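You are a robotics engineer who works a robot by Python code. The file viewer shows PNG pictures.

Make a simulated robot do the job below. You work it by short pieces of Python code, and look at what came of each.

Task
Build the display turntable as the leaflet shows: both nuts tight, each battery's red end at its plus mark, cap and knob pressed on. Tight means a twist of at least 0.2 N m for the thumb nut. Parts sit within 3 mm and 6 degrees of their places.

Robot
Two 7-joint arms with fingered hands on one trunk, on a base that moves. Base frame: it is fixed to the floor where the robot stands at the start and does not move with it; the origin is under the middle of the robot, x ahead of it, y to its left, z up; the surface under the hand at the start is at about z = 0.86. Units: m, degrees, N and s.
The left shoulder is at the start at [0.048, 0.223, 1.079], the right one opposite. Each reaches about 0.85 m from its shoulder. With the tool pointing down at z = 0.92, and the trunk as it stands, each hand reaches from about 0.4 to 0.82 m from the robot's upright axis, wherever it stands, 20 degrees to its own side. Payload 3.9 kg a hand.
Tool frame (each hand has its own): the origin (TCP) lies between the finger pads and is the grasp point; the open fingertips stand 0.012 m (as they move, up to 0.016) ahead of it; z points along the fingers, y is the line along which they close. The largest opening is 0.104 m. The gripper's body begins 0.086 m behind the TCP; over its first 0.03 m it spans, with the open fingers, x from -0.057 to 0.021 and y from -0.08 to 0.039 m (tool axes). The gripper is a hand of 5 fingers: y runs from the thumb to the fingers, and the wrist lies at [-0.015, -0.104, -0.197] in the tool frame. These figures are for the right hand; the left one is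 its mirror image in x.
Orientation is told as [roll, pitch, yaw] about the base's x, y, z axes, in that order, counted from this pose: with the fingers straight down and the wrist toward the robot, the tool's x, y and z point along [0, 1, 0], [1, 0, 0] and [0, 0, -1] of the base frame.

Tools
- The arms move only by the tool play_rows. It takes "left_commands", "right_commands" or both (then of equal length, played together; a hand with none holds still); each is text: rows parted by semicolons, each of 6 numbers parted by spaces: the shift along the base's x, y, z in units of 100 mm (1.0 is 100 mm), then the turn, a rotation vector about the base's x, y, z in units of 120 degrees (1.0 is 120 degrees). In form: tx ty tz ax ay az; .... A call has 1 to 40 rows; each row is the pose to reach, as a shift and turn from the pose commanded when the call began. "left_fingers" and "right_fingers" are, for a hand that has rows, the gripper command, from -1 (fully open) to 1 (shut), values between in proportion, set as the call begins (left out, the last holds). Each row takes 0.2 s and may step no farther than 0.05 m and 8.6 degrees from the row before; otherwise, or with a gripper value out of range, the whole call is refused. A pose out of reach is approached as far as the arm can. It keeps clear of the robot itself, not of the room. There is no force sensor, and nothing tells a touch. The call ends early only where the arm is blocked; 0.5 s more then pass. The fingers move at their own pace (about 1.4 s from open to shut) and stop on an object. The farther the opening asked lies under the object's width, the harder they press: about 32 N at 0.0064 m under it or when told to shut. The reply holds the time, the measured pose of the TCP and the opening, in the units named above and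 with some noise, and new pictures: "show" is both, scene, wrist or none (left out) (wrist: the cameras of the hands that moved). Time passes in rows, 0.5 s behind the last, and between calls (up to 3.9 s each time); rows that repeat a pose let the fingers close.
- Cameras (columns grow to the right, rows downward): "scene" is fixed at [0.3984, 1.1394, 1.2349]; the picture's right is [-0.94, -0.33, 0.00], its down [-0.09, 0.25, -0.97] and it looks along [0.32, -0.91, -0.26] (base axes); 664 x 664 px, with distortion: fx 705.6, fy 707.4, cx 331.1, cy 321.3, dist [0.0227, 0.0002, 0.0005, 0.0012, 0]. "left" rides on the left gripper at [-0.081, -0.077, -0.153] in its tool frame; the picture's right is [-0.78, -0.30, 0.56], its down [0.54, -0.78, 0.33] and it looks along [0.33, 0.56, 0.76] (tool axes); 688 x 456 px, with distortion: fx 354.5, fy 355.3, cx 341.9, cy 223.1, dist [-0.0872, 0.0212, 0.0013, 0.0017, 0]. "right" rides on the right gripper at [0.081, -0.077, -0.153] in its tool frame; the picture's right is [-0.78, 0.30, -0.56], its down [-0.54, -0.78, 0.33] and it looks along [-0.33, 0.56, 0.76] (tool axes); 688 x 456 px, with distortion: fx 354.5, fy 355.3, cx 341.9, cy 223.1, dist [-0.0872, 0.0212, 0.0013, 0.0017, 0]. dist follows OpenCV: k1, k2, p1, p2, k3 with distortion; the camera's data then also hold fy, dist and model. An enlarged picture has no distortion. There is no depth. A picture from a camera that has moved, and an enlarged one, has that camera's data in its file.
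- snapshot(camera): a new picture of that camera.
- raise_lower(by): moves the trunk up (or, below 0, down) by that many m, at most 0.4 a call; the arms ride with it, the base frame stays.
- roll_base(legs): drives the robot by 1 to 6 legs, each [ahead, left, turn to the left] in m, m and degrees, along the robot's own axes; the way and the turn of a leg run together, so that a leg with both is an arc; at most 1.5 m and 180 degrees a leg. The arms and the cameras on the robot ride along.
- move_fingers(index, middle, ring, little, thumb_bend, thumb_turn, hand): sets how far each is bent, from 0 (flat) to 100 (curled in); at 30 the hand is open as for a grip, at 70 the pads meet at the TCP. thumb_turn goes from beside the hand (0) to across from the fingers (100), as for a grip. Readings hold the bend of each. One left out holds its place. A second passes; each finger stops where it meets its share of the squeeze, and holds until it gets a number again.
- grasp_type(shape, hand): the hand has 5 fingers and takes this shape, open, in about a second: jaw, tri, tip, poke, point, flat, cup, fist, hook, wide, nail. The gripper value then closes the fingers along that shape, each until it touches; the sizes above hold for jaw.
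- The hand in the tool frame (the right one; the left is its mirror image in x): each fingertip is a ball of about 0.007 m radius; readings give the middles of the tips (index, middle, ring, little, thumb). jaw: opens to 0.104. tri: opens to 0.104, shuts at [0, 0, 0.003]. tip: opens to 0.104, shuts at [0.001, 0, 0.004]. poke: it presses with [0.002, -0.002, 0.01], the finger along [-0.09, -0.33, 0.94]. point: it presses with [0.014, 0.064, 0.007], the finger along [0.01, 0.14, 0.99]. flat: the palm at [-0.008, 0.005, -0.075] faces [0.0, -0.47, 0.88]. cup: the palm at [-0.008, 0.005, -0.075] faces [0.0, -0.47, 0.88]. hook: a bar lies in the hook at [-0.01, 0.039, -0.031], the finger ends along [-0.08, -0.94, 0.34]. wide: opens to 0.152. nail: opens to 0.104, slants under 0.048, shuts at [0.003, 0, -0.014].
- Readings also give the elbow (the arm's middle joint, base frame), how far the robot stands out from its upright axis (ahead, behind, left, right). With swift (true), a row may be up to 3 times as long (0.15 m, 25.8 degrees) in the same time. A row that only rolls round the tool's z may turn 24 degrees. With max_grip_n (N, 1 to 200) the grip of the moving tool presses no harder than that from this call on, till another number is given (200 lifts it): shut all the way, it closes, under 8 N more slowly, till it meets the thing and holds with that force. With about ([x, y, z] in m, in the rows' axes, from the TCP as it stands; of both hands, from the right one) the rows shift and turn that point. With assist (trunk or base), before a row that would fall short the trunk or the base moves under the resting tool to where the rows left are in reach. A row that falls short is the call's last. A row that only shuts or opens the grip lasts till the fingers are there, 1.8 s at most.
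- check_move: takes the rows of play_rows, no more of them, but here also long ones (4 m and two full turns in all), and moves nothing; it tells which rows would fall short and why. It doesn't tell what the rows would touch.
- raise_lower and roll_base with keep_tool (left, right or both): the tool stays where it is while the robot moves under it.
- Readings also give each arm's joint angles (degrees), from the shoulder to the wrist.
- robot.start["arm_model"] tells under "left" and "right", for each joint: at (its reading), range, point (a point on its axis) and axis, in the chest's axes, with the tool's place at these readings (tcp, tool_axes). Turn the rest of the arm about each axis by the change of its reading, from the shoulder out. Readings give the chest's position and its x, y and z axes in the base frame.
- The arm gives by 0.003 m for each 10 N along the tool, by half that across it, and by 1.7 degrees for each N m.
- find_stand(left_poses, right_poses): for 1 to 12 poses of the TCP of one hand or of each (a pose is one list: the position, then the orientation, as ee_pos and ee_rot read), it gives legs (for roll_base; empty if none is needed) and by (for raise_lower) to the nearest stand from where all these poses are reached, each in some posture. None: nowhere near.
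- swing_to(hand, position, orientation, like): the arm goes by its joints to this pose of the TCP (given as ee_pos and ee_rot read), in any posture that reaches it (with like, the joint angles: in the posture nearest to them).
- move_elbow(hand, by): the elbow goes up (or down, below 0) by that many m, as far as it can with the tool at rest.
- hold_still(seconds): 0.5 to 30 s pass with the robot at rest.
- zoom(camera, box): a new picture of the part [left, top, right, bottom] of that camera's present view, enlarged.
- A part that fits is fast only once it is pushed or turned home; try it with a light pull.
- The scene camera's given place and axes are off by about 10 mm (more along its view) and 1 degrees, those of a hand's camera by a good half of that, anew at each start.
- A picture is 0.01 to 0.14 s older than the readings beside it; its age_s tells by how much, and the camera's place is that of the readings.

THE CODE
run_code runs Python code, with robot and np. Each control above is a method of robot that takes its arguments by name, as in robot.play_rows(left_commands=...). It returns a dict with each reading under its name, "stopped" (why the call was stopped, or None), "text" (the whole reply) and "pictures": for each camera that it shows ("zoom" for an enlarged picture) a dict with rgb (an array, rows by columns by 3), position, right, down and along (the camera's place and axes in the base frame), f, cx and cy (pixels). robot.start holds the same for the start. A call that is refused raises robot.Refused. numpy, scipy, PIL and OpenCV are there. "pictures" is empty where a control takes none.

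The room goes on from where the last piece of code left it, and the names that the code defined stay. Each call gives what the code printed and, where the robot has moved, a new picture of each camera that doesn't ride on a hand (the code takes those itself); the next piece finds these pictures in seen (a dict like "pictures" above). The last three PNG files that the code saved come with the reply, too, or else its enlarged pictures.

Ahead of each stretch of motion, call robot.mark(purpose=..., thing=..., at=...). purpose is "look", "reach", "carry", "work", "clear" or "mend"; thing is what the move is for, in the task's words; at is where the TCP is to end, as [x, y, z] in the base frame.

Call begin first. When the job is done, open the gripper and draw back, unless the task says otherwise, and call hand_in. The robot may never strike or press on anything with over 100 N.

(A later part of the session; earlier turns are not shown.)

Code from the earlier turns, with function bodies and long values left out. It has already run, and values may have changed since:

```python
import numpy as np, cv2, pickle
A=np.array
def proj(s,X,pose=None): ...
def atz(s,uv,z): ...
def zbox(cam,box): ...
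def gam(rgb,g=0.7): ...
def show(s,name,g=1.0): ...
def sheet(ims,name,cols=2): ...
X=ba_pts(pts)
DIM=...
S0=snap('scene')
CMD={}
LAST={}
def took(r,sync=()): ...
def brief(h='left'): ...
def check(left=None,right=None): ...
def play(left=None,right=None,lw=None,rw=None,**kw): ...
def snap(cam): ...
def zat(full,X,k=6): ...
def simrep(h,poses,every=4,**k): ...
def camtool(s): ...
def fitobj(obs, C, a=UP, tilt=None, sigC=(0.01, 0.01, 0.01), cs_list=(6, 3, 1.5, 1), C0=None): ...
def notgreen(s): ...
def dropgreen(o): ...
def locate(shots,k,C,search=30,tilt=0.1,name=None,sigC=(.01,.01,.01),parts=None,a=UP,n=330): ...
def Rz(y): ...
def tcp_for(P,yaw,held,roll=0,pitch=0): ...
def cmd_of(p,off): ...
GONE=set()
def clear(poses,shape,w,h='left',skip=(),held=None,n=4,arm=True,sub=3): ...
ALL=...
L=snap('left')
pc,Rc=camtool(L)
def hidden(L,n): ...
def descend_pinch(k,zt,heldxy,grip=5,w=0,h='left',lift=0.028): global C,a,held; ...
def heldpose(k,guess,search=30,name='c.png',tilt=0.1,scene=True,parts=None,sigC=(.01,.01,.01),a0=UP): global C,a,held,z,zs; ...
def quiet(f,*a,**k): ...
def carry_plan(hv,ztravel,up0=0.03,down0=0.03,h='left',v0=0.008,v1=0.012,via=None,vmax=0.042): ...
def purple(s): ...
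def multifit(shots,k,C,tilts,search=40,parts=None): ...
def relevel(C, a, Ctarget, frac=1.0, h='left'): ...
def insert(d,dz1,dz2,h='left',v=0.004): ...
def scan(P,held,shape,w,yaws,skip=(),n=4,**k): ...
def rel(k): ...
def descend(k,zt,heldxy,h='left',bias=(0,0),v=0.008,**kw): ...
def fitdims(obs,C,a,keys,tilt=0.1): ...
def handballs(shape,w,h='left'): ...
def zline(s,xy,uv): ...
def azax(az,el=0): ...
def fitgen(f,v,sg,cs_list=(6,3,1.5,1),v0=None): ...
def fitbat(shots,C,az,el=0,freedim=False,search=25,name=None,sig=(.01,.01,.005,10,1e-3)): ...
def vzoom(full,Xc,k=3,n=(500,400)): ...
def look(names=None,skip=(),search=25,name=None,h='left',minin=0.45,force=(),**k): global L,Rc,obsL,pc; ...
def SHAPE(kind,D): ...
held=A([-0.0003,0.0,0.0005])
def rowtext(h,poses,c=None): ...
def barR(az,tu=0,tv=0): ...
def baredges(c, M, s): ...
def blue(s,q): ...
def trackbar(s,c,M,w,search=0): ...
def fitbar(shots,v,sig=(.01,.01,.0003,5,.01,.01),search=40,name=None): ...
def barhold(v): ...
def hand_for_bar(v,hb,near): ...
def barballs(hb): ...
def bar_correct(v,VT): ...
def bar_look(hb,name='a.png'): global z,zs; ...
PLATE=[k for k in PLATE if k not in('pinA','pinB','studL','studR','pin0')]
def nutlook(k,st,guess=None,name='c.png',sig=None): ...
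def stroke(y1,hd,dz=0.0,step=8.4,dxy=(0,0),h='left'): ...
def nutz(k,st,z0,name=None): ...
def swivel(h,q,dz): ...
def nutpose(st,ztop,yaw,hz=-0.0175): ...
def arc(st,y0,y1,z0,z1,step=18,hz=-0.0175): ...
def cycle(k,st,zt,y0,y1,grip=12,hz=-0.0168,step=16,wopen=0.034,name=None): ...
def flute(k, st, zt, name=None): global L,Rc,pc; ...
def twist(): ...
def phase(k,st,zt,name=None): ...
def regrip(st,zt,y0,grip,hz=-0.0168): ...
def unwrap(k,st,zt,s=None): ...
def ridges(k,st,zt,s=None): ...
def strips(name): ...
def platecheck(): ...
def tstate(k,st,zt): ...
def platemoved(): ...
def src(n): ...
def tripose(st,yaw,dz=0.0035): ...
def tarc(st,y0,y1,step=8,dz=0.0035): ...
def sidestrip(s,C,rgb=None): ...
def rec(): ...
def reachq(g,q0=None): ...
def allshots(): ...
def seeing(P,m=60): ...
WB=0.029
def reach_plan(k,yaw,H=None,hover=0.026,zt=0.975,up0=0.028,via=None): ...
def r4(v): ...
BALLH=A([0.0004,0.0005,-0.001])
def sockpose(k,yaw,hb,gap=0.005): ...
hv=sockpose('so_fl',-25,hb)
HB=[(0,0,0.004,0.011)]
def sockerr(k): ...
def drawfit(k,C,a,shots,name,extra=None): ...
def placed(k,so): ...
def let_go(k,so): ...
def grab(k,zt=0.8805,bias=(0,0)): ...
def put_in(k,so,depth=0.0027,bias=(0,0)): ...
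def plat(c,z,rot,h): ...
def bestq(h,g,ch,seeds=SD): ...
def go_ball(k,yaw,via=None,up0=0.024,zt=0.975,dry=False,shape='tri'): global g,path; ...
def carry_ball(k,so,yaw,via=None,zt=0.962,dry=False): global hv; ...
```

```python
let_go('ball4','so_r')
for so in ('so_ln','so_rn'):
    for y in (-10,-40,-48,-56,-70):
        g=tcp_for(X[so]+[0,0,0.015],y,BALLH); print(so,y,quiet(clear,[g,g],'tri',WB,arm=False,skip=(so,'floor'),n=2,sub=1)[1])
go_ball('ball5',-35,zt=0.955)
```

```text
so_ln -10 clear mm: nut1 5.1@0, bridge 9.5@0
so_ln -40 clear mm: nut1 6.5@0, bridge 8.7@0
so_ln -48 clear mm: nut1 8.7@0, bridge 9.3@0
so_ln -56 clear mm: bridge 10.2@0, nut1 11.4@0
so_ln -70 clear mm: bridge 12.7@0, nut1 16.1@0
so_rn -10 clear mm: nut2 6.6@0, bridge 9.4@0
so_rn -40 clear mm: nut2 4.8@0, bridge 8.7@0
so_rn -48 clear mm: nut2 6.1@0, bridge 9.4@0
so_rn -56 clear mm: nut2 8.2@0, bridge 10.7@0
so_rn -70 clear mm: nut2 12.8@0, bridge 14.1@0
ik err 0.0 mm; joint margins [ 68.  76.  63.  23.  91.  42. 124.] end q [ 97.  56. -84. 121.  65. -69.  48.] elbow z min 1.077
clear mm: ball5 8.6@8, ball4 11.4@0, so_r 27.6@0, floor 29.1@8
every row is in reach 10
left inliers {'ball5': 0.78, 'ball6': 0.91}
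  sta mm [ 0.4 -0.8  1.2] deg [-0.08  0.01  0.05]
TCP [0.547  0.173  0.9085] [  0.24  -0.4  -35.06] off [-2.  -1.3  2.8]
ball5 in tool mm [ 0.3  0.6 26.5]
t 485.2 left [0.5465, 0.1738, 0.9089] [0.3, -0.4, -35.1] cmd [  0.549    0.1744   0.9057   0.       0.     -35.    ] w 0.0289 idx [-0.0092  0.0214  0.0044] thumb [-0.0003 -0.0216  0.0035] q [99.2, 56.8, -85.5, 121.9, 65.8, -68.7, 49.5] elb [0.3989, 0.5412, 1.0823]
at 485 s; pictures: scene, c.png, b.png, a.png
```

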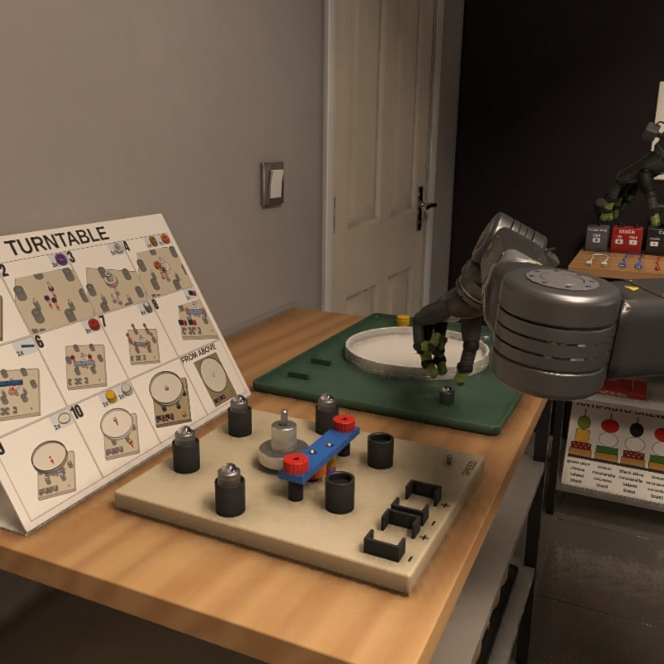

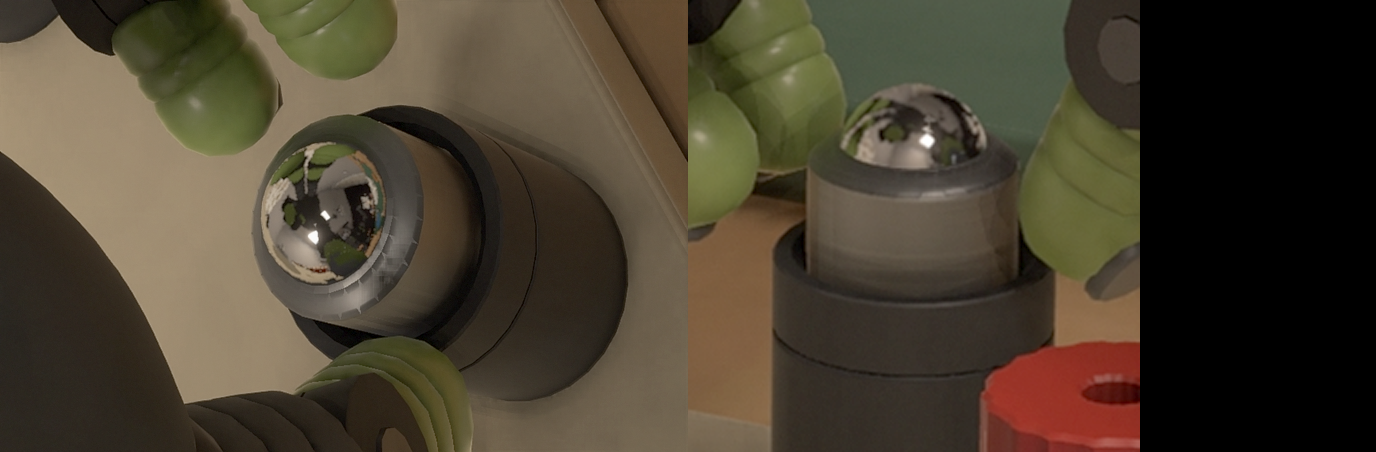

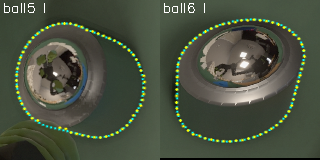

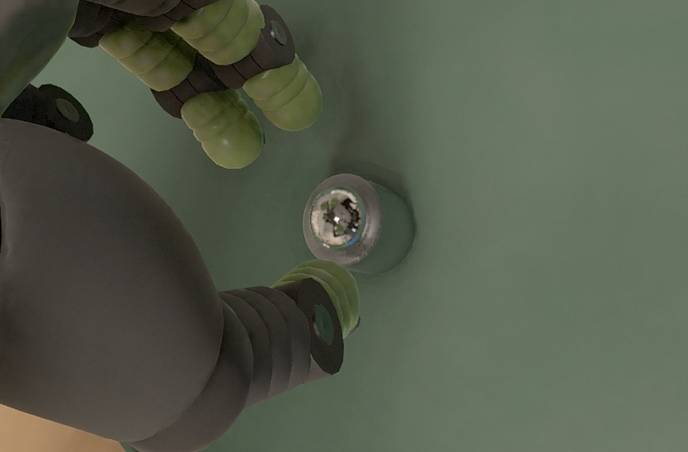

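```python
grab('ball5',0.8813)
ok=0.013<LAST['left_gripper_width']<0.020 and np.abs(held[:2]).max()<0.003
if ok: carry_ball('ball5','so_ln',-42,zt=0.957)
```

```text
correction [  0.2  -0.2 -27.2]
left inliers {'ball6': 0.91}
  sta mm [ 0.1 -0.3 -0. ] deg [-0.02  0.02  0.  ]
TCP [0.5479 0.1724 0.88  ] [  0.32  -0.34 -35.11] off [-1.3 -1.8  1.5]
t 487.6 left [0.5485, 0.1742, 0.8811] [0.3, -0.4, -35.1] cmd [  0.5493   0.1742   0.8785   0.       0.     -35.    ] w 0.0162 idx [-0.0089  0.0139  0.0036] thumb [-0.0003 -0.0166  0.003 ] q [95.7, 57.0, -86.8, 122.1, 61.4, -66.3, 50.8] elb [0.3993, 0.5441, 1.0693]
[[-0.0089, 0.0139, 0.0036], [0.0095, 0.0139, 0.0039], [0.0248, -0.0073, -0.0573], [0.0359, -0.0076, -0.0641], [-0.0003, -0.0166, 0.003]]
ball5 at [0.548  0.1722 0.882 ] tilt deg (toward x,y) [-1.3 -0. ] sd [0.6  0.15 0.46] inl [0.5]
held [-0.0001  0.0002 -0.002 ] axis in tool [-0.4 -0.7]
ik err 0.0 mm; joint margins [ 66.  53.  62.  23.  54.  44. 124.] end q [100.  94. -83.  88. 110. -69. -35.] elbow z min 1.078
clear mm: nut1 9.9@12, bridge 14.0@12, studL 20.5@12, floor 23.5@0
every row is in reach 14
left inliers {'so_ln': 0.46, 'so_rn': 0.68, 'kpin': 0.86, 'pin0': 0.48, 'so_r': 0.59, 'so_fr': 0.7}
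  sta mm [ 1.5 -0.5 -0.3] deg [-0.    0.16  0.01]
TCP [0.5861 0.5466 0.9324] [  0.17   0.21 -41.95] off [-1.2  0.5  1.2]
t 491.6 left [0.5854, 0.5468, 0.9349] [0.2, 0.0, -42.0] cmd [  0.5873   0.5461   0.9312   0.       0.     -42.    ] w 0.0157 idx [-0.0095  0.0121  0.0039] thumb [ 0.0001 -0.0162  0.0025] q [92.7, 94.5, -75.2, 88.8, 110.4, -68.4, -34.7] elb [0.2201, 0.6545, 1.0786]
ball5 at [0.5868 0.5466 0.9341] tilt deg (toward x,y) [-1.8 -1. ] sd [0.2  0.1  0.15] inl [0.52, 0.39]
held [ 0.0004  0.0005 -0.0017] axis in tool [-1.8 -0.9]
bottom vs socket mm [1.1 2.3 4.1]
at 492 s; pictures: scene, c.png
```

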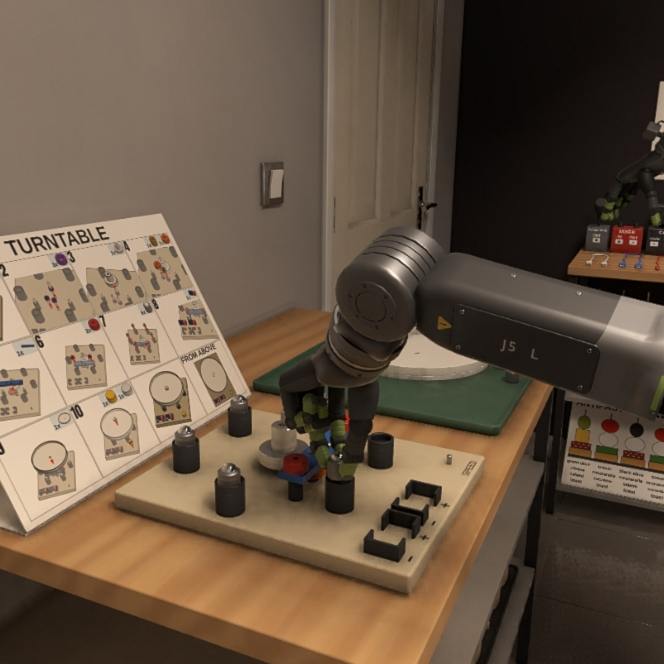

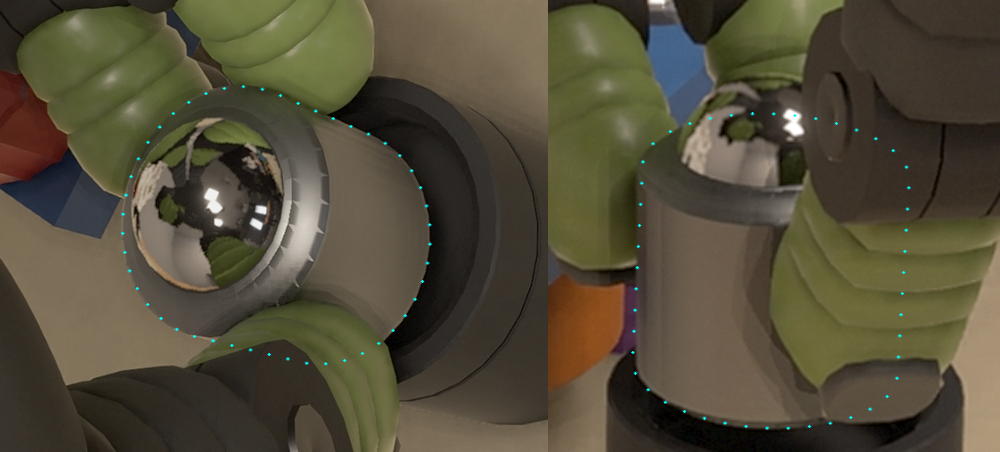

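```python
put_in('ball5','so_ln',depth=0.0025,bias=(0,0.0005))
```

```text
t 492.6 left [0.5849, 0.5444, 0.9264] [0.2, 0.0, -41.9] cmd [  0.5862   0.5443   0.9246   0.       0.     -42.    ] w 0.0142 idx [-0.0078  0.0126  0.0034] thumb [-0.0001 -0.0148  0.0029] q [92.0, 94.9, -75.8, 89.7, 110.5, -67.0, -34.6] elb [0.2178, 0.6561, 1.0825]
[[-0.0078, 0.0126, 0.0034], [0.0095, 0.0127, 0.0034], [0.0254, -0.0047, -0.0649], [0.036, -0.0067, -0.0716], [-0.0001, -0.0148, 0.0029]]
at 493 s; pictures: scene, a.png
```

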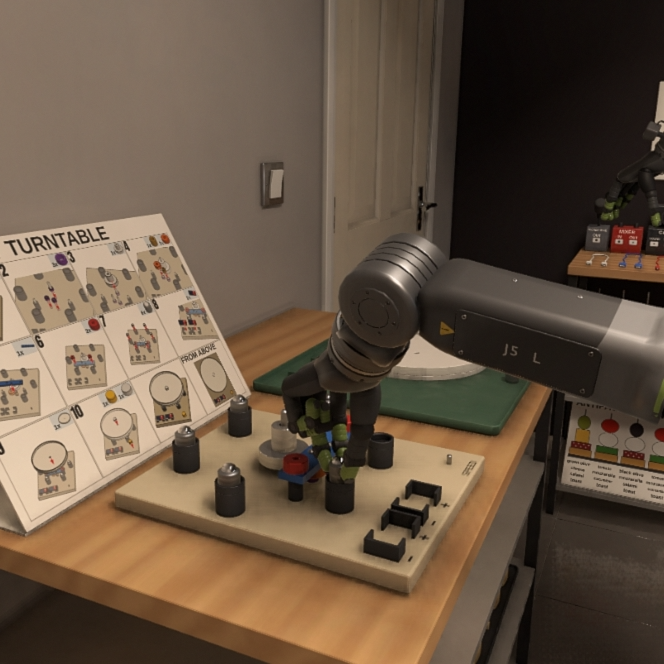

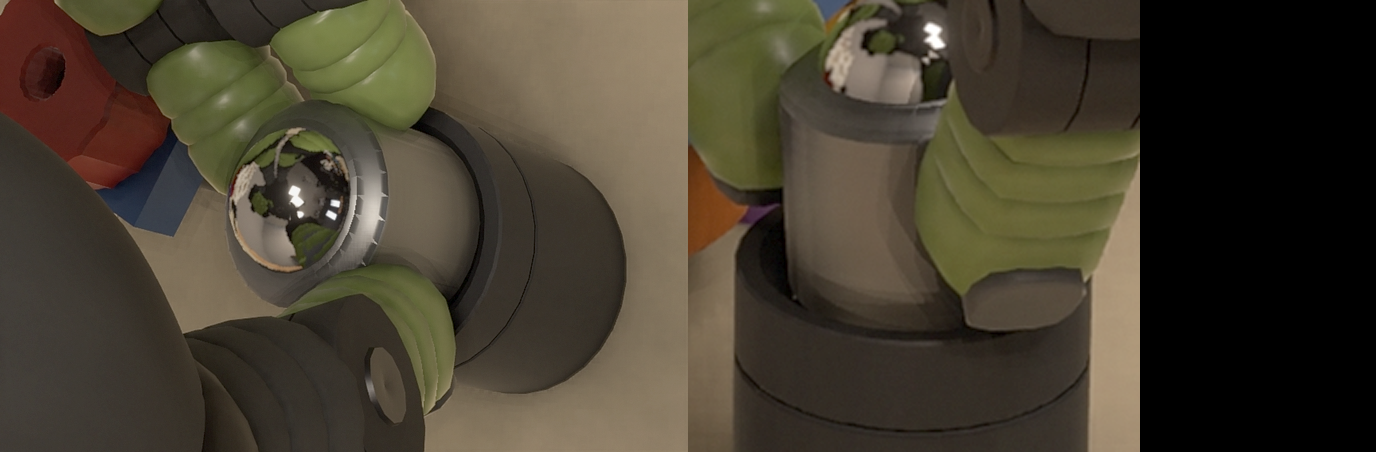

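```python
look(names=PLATE+['pin0'],skip=['so_ln']); heldpose('ball5',pc+Rc@held,search=8); print('bottom vs socket mm',np.round(sockerr('so_ln')*1000,1))
```

```text
left inliers {'so_rn': 0.68, 'kpin': 0.84, 'pin0': 0.48, 'so_r': 0.64, 'so_fr': 0.59}
  sta mm [0.5 0.4 0.7] deg [-0.01  0.08  0.07]
TCP [0.585  0.5438 0.9268] [  0.22   0.07 -41.9 ] off [-1.3 -0.5  2.2]
ball5 at [0.5861 0.5442 0.9292] tilt deg (toward x,y) [-1.   1.5] sd [0.24 0.13 0.18] inl [0.44, 0.3]
held [ 0.0011  0.0005 -0.0024] axis in tool [ 0.6 -1.8]
bottom vs socket mm [ 0.2 -0.8 -0.8]
at 493 s; pictures: c.png
```

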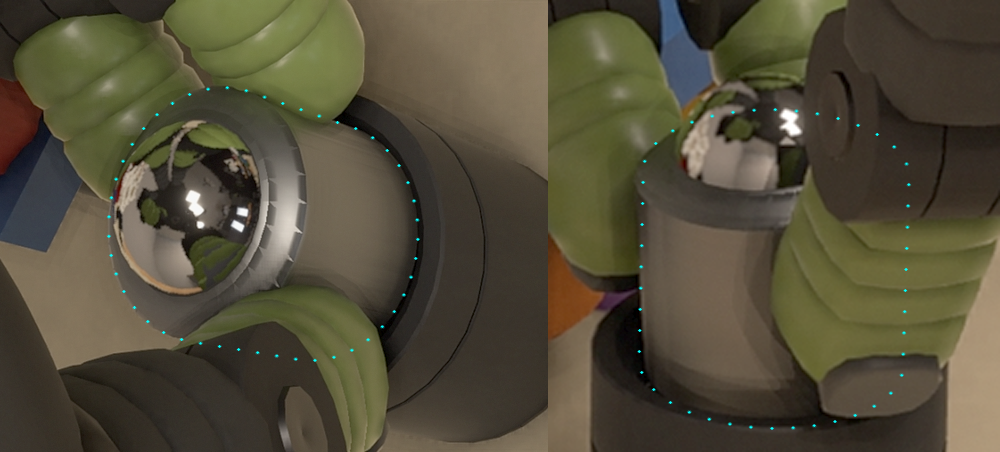

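```python
c=CMD['left'].copy(); play([c+[0.0008,0.0008,0,0,0,0],c+[0.0008,0.0008,-0.0015,0,0,0]]); brief()
look(names=PLATE+['pin0'],skip=['so_ln']); heldpose('ball5',pc+Rc@held,search=8); print('bottom vs socket mm',np.round(sockerr('so_ln')*1000,1))
```

```text
t 493.3 left [0.5855, 0.5453, 0.9256] [0.2, -0.1, -42.1] cmd [  0.587    0.5451   0.9231   0.       0.     -42.    ] w 0.0144 idx [-0.0076  0.0123  0.0037] thumb [-0.0001 -0.0149  0.0029] q [91.9, 94.8, -75.9, 89.4, 110.7, -67.0, -34.9] elb [0.2163, 0.6564, 1.0789]
left inliers {'so_rn': 0.67, 'kpin': 0.86, 'pin0': 0.5, 'so_r': 0.59, 'so_fr': 0.61}
  sta mm [ 0.8 -0.2 -0.3] deg [0.02 0.08 0.02]
TCP [0.5858 0.5442 0.9256] [  0.12   0.14 -41.98] off [-1.2 -0.9  2.5]
ball5 at [0.5864 0.5445 0.9293] tilt deg (toward x,y) [0.2 1.7] sd [0.23 0.16 0.17] inl [0.38, 0.31]
held [ 0.0006  0.0002 -0.0037] axis in tool [ 1.6 -1.1]
bottom vs socket mm [ 0.  -0.6 -0.7]
at 493 s; pictures: scene, c.png
```

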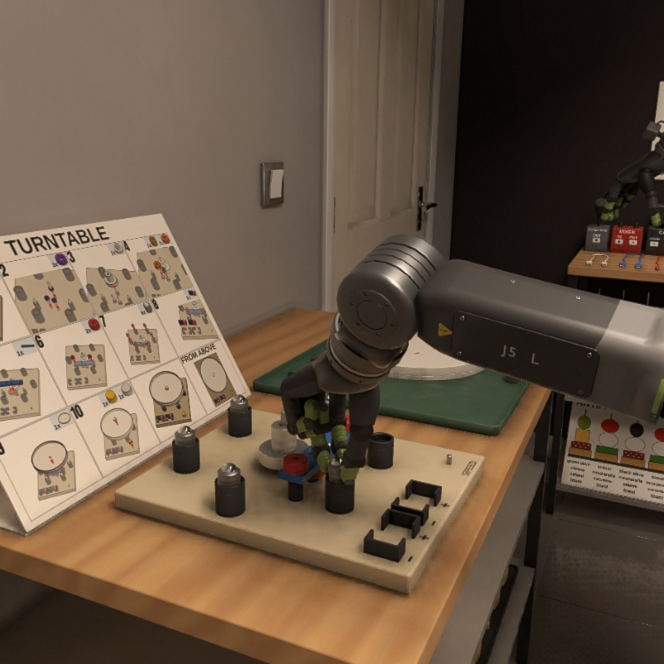

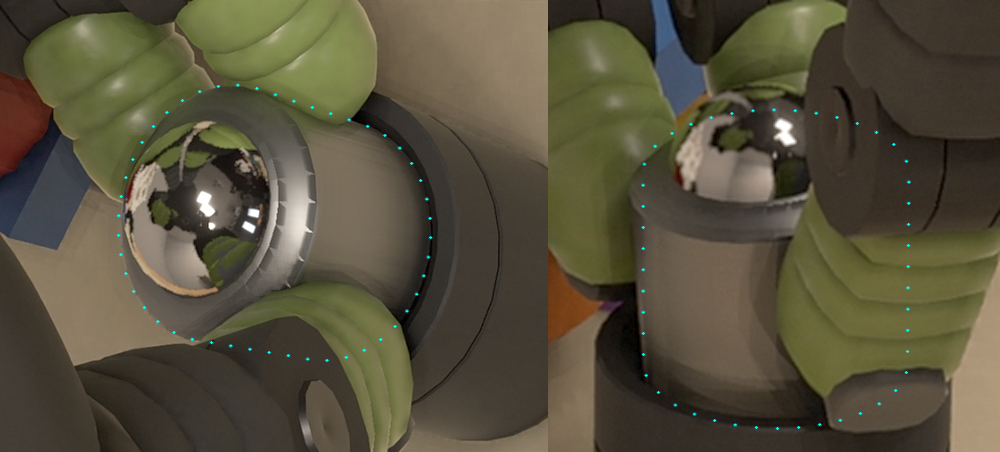

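```python
let_go('ball5','so_ln')
```

```text
at 495 s; pictures: scene, c.png
```

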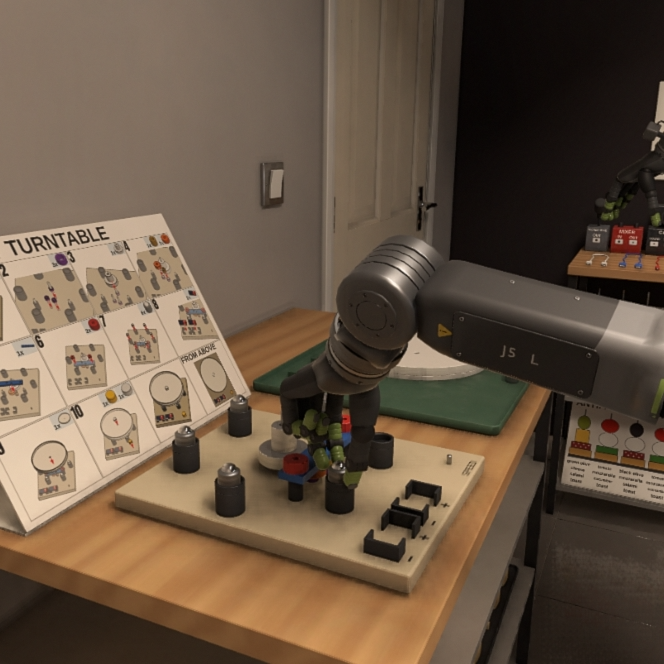

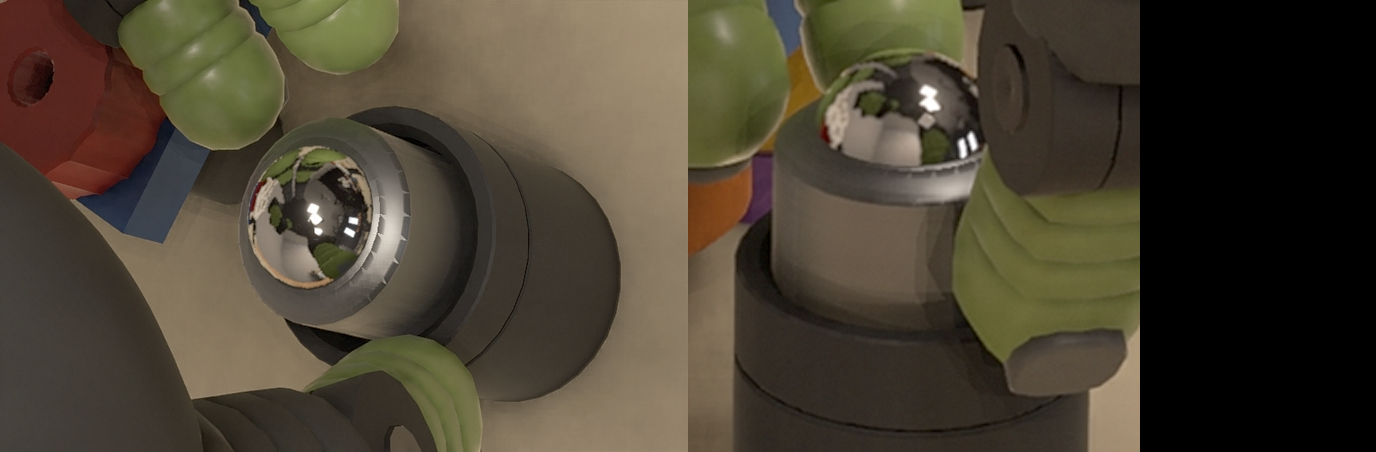

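```python
go_ball('ball6',-80,zt=0.962)
show(L,'c.png',0.7)
```

```text
ik err 0.0 mm; joint margins [ 71.  54.  67.  25.  54.  43. 139.] end q [ 94.  38. -80. 114.  83. -62.  11.] elbow z min 1.060
clear mm: ball6 9.7@15, ball5 10.6@0, nut1 23.3@0, wall_near 24.4@15
every row is in reach 17
left inliers {'ball6': 0.91, 'cap': 0.44, 'knob': 1.0}
  sta mm [ 1.1 -0.7  0. ] deg [ 0.04  0.1  -0.01]
TCP [0.469  0.0436 0.9089] [  0.17  -0.33 -79.68] off [-0.1 -0.7  3.2]
ball6 in tool mm [-1.5  0.8 26.9]
t 499.2 left [0.4691, 0.0437, 0.9099] [0.4, -0.4, -79.7] cmd [  0.4691   0.0443   0.9057   0.       0.     -80.    ] w 0.0295 idx [-0.0094  0.0225  0.0037] thumb [ 0.0003 -0.0224  0.0027] q [94.5, 39.0, -79.6, 115.0, 83.1, -61.9, 12.7] elb [0.4457, 0.4539, 1.0617]
at 499 s; pictures: scene, b.png, a.png, c.png
```

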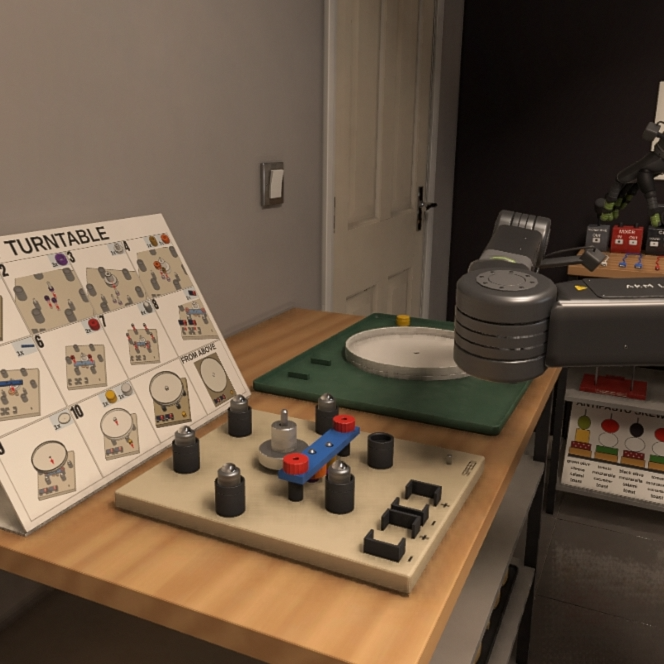

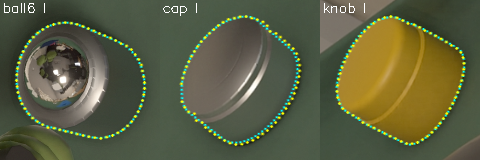

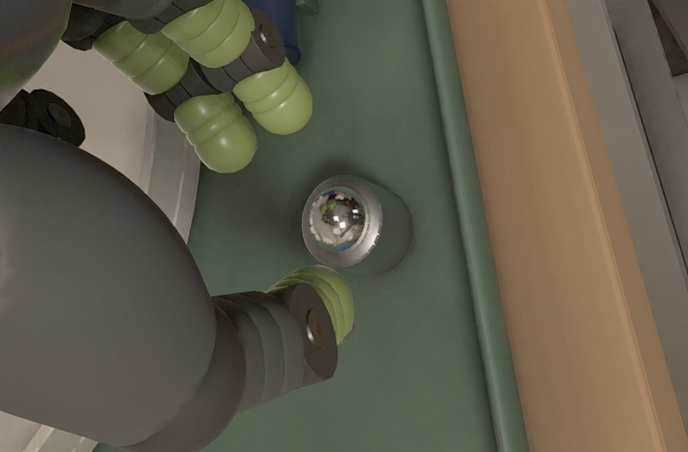

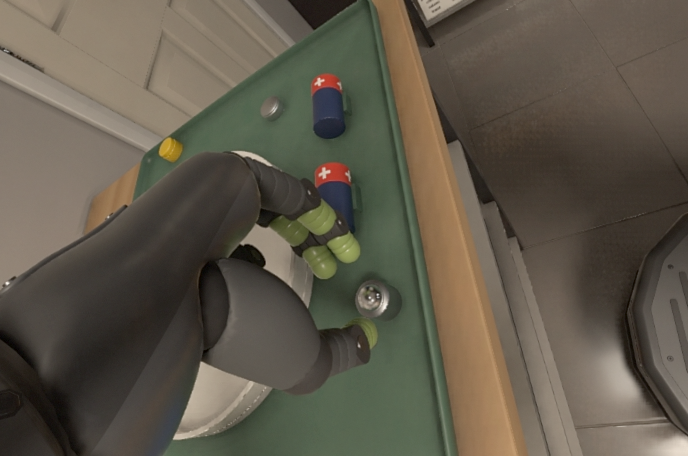

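```python
print(X['bat1'],X['bat2']); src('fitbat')
BS=dict(bat1=[zat(L,X['bat1'],4)],bat2=[zat(L,X['bat2'],5)],cap=[zat(L,X['cap'],6)]); L_b6=L
sheet([gam(BS['bat1'][0]['rgb']),gam(BS['bat2'][0]['rgb']),gam(BS['cap'][0]['rgb'])],'b.png',2)
grab('ball6',0.8818)
ok=0.013<LAST['left_gripper_width']<0.020 and np.abs(held[:2]).max()<0.003
if ok: carry_ball('ball6','so_rn',-52,zt=0.957)
```

```text
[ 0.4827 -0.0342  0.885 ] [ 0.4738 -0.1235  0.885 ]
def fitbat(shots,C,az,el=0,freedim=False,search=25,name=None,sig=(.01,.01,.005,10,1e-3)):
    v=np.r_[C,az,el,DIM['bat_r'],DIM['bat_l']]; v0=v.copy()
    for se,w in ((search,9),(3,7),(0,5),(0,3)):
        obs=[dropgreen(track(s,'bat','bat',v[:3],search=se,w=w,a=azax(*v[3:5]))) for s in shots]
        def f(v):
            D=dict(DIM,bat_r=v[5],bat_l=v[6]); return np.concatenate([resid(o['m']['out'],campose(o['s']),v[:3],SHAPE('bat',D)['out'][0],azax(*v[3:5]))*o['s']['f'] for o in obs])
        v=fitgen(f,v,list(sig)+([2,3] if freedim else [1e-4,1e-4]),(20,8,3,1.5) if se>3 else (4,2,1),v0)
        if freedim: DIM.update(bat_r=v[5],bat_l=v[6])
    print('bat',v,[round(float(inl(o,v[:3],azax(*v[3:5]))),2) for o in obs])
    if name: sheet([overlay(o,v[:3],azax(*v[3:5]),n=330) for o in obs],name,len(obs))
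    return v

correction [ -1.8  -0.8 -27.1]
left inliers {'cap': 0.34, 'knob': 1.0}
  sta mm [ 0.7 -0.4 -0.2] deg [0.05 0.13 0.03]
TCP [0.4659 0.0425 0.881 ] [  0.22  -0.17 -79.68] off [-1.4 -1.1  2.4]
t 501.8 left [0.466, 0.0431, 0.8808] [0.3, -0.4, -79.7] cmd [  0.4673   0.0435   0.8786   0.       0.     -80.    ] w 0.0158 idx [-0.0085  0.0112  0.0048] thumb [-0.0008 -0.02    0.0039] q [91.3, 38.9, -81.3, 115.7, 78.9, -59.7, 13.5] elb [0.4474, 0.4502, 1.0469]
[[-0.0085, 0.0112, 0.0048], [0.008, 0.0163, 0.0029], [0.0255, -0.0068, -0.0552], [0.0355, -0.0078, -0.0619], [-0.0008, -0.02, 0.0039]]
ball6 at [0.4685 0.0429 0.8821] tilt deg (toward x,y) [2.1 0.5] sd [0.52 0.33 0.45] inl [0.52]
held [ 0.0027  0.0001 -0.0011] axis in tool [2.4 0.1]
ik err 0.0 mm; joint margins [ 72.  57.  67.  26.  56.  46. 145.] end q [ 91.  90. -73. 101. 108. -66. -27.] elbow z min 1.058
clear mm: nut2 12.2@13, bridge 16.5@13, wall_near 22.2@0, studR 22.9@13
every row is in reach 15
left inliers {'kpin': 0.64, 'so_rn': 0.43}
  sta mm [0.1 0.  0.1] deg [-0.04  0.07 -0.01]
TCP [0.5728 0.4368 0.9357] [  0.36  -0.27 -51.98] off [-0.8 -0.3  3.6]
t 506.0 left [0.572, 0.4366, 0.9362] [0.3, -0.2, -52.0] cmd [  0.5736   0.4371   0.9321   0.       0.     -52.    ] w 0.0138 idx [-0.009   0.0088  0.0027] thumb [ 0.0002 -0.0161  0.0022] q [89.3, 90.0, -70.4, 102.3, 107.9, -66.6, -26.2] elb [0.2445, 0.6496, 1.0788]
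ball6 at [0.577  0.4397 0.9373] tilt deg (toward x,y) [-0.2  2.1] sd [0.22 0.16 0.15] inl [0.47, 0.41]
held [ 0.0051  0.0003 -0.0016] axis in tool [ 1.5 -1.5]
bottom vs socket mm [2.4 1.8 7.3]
at 506 s; pictures: scene, b.png, c.png
```

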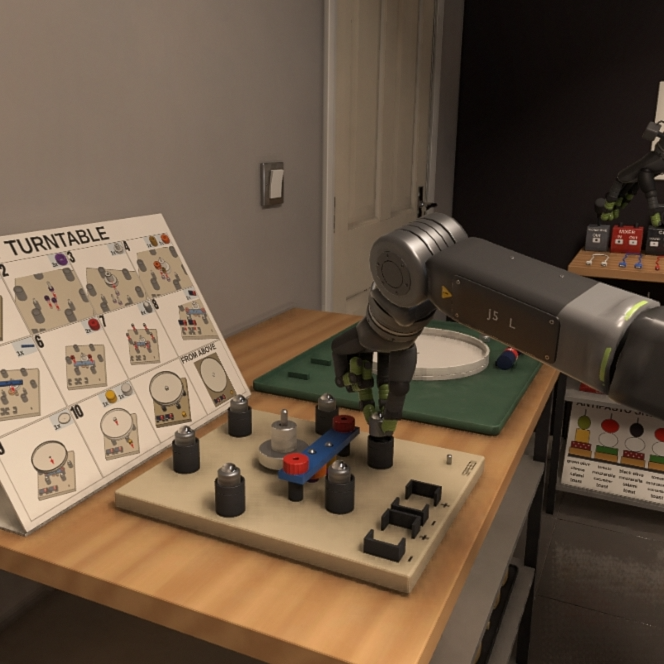

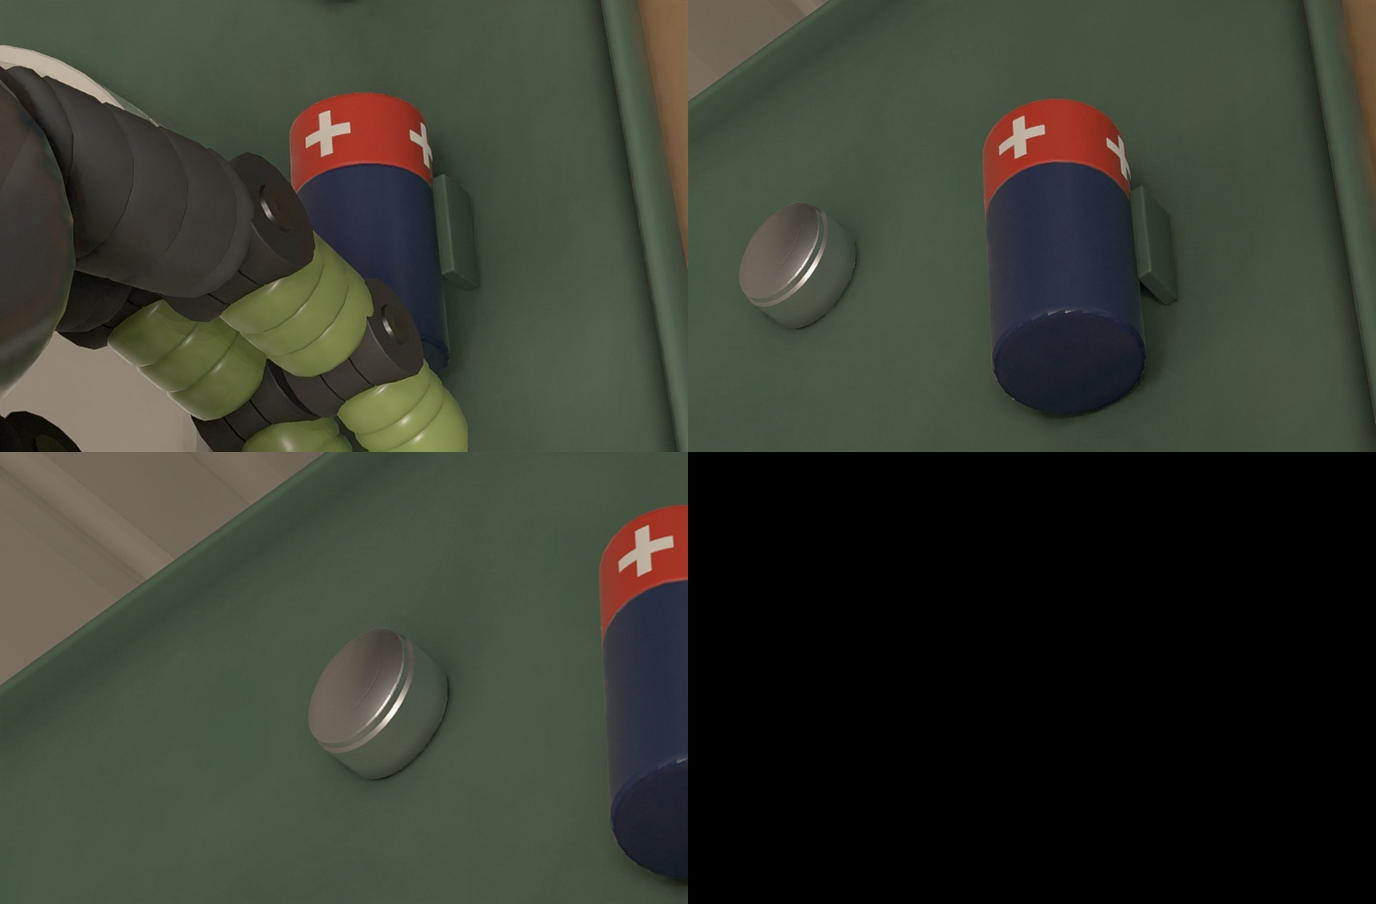

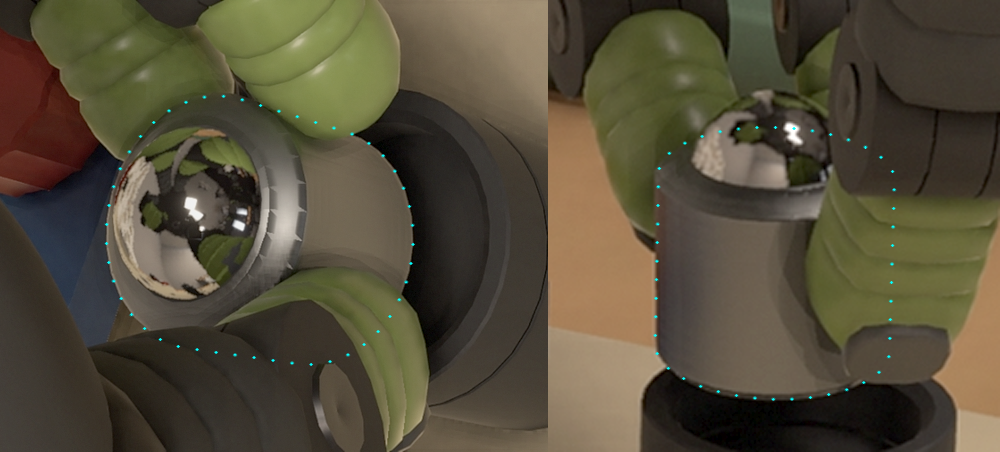

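```python
put_in('ball6','so_rn',depth=0.0022,bias=(0.0002,0.0001))
```

```text
t 507.2 left [0.5689, 0.4338, 0.9255] [0.2, -0.2, -52.1] cmd [  0.5715   0.4354   0.9226   0.       0.     -52.    ] w 0.0126 idx [-0.0084  0.0076  0.0035] thumb [ 0.0009 -0.0133  0.0034] q [88.1, 90.6, -71.2, 103.6, 107.6, -64.5, -26.1] elb [0.2427, 0.651, 1.0797]
[[-0.0084, 0.0076, 0.0035], [0.0087, 0.0134, 0.0034], [0.0259, -0.0051, -0.0652], [0.0361, -0.005, -0.0697], [0.0009, -0.0133, 0.0034]]
at 507 s; pictures: scene, a.png
```

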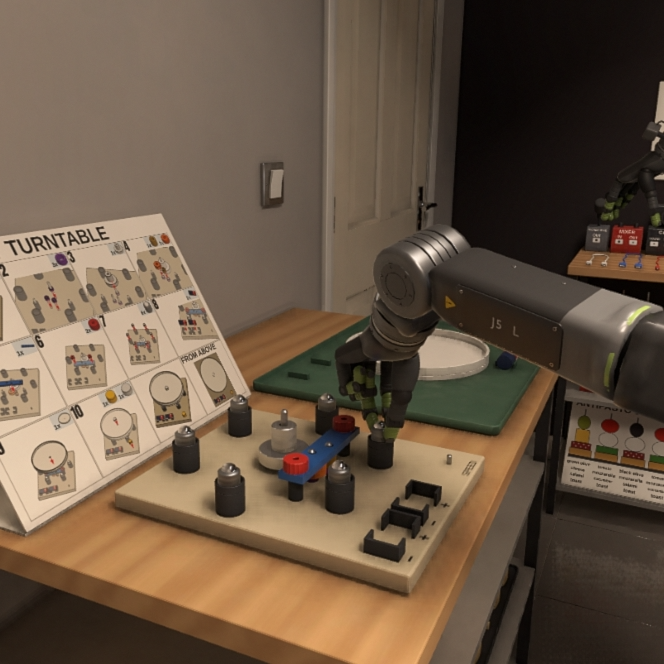

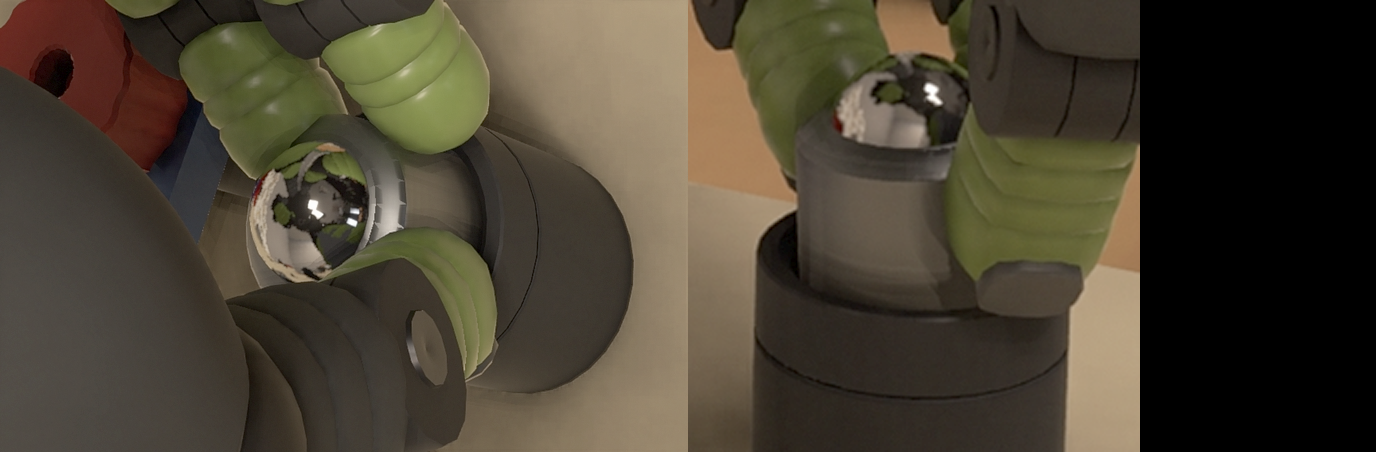

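```python
let_go('ball6','so_rn')
AS=allshots()
for k in ('bat1','bat2'):
    print(k,[(float(a),b,c,[float(x) for x in d]) for a,b,c,d,s in seeing(X[k],20)[:10]])
v1=fitbat(BS['bat1'],[0.484,-0.036,0.8777],84.5,sig=(.01,.01,.0001,10,1e-3)); v2=fitbat(BS['bat2'],[0.4745,-0.125,0.8777],84.5,sig=(.01,.01,.0001,10,1e-3),name='b.png')
```

```text
bat1 [(5.71, 'ALL[59]', 'right', [0.47, -0.03, 1.29]), (3.53, "ZS['cap']", 'scene', [0.38, 1.15, 1.24]), (3.53, "ZS['brass']", 'scene', [0.38, 1.15, 1.24]), (3.53, "ZS['nut2']", 'scene', [0.38, 1.15, 1.24]), (3.53, 'ALL[2]', 'scene', [0.38, 1.15, 1.24]), (3.53, 'ALL[4]', 'scene', [0.38, 1.15, 1.24]), (3.53, 'ALL[19]', 'scene', [0.38, 1.15, 1.24]), (3.53, 'ALL[21]', 'scene', [0.38, 1.15, 1.24]), (3.53, 'ALL[23]', 'scene', [0.38, 1.15, 1.24]), (3.53, 'ALL[30]', 'scene', [0.38, 1.15, 1.24])]
bat2 [(5.58, 'ALL[49]', 'right', [0.47, -0.03, 1.29]), (3.32, "ZS['brass']", 'scene', [0.38, 1.15, 1.24]), (3.32, 'ALL[2]', 'scene', [0.38, 1.15, 1.24]), (3.32, 'ALL[4]', 'scene', [0.38, 1.15, 1.24]), (3.32, 'ALL[30]', 'scene', [0.38, 1.15, 1.24]), (3.32, 'sb', 'scene', [0.38, 1.15, 1.24]), (3.31, "ZS['cap']", 'scene', [0.38, 1.15, 1.24]), (3.31, "ZS['nut2']", 'scene', [0.38, 1.15, 1.24]), (3.31, 'ALL[19]', 'scene', [0.38, 1.15, 1.24]), (1.25, 'L_b6', 'left', [0.38, 0.1, 1.06])]
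bat [ 0.4835 -0.0332  0.8777 85.1634  0.     13.05   50.5   ] [0.36]
bat [ 0.4738 -0.1245  0.8777 85.5836  0.     13.05   50.5   ] [0.42]
at 509 s; pictures: scene, c.png, b.png
```

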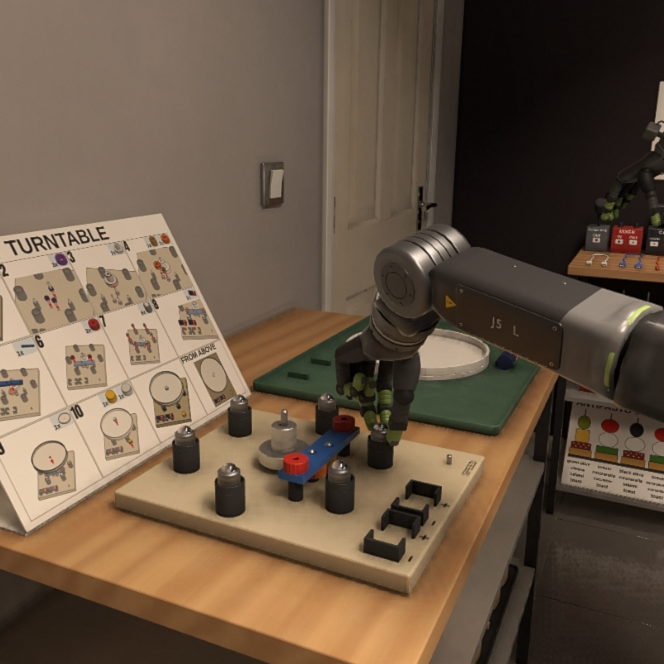

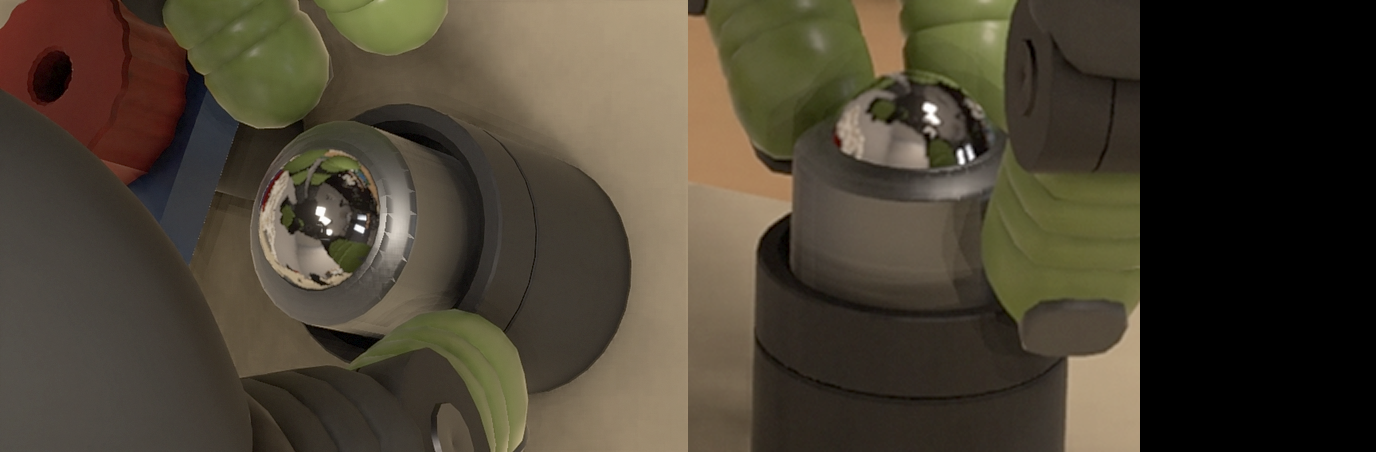

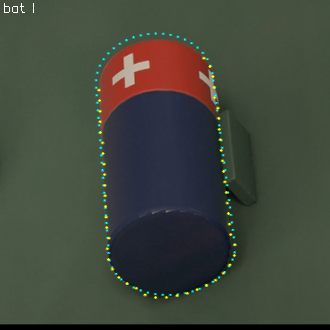

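```python
Rr=snap('right'); print(proj(Rr,X['bat1']),proj(Rr,X['bat2']),Rr['pos'])
ims=[gam(Rr['rgb']),gam(ALL[59]['s']['rgb']),gam(ALL[49]['s']['rgb'])]
try:
    zr=zat(Rr,X['bat2'],6); ims.append(gam(zr['rgb']))
except Exception as e: print(e)
sheet(ims,'a.png')
```

```text
[-5809.4124  -217.788 ] [-577.5611  144.939 ] [ 0.2894 -0.3287  1.2346]
at 509 s; pictures: a.png
```

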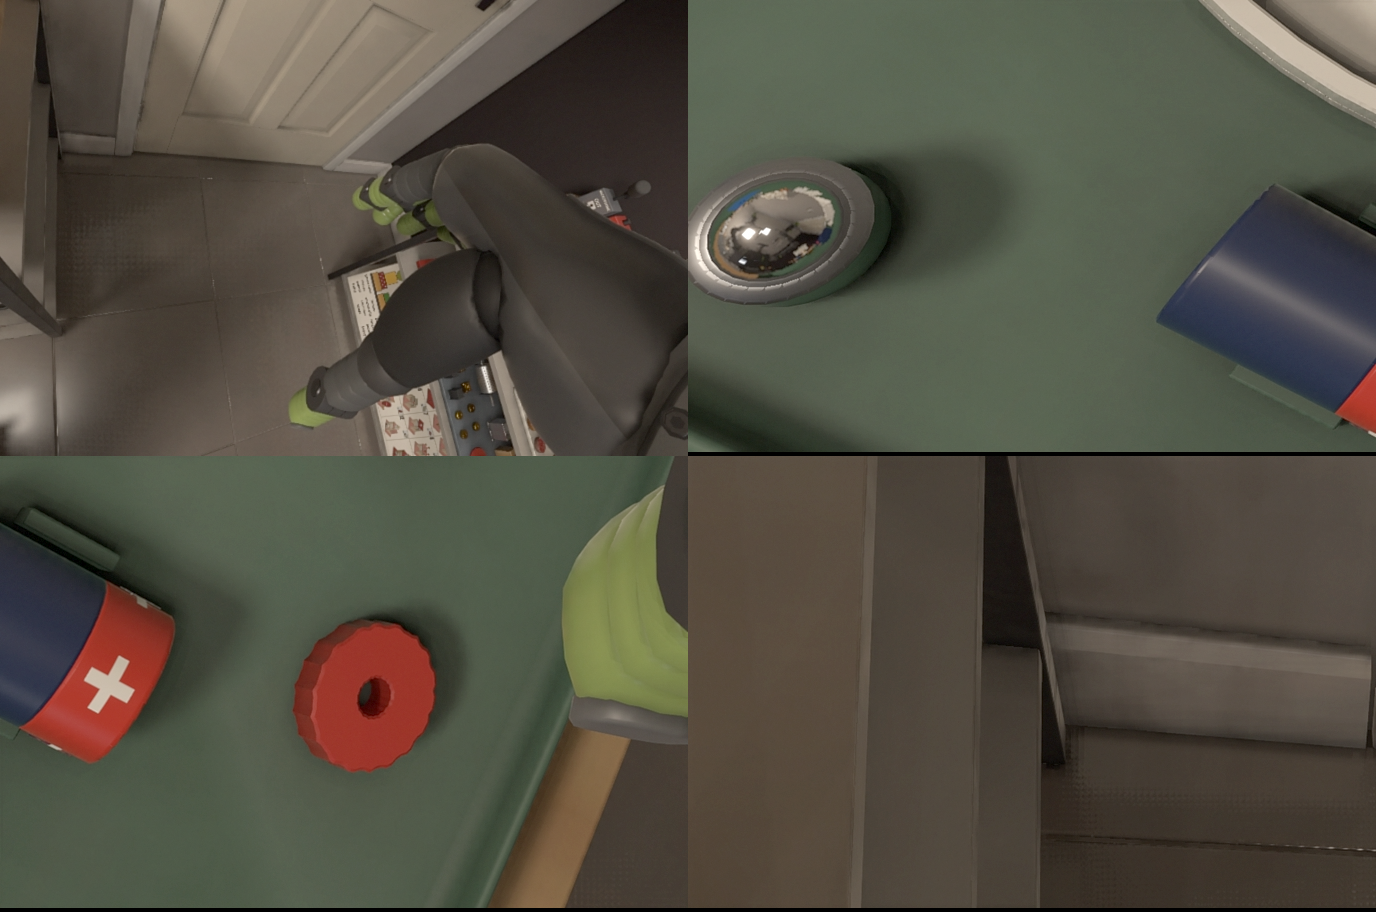

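```python
zsb=zat(S0,A([0.479,-0.08,0.878]),6)
DIM['bat_l']=48.5
v2=fitbat(BS['bat2']+[ALL[49]['s']],[0.4738,-0.1235,0.8777],84.5,freedim=True,sig=(.01,.01,.0002,10,1e-3),name='b.png',search=8)
v1=fitbat(BS['bat1']+[ALL[59]['s']],[0.4835,-0.034,0.8777],84.5,sig=(.01,.01,.0002,10,1e-3),name='c.png',search=8)
s=BS['bat2'][0]
Pb=atz(s,(1177-688,298),0.8646); print('rib foot',Pb)
for h in (0.007,0.008,0.009,0.010,0.011): print(h,proj(s,Pb+[0,0,h])+[688,0])
zl=zbox('scene',[165,292,215,342]); show(zl,'a.png',0.7)
```

```text
bat [ 0.4744 -0.1238  0.8776 82.8059  0.     12.7531 49.6616] [0.59, 0.47]
bat [ 0.4839 -0.0361  0.8777 87.3149 -0.     12.7531 49.6616] [0.2, 0.33]
rib foot [ 0.4602 -0.1139  0.8646]
0.007 [1154.8451  274.791 ]
0.008 [1151.6116  271.4037]
0.009 [1148.3607  267.9981]
0.01 [1145.092   264.5739]
0.011 [1141.8056  261.1311]
at 509 s; pictures: b.png, c.png, a.png
```

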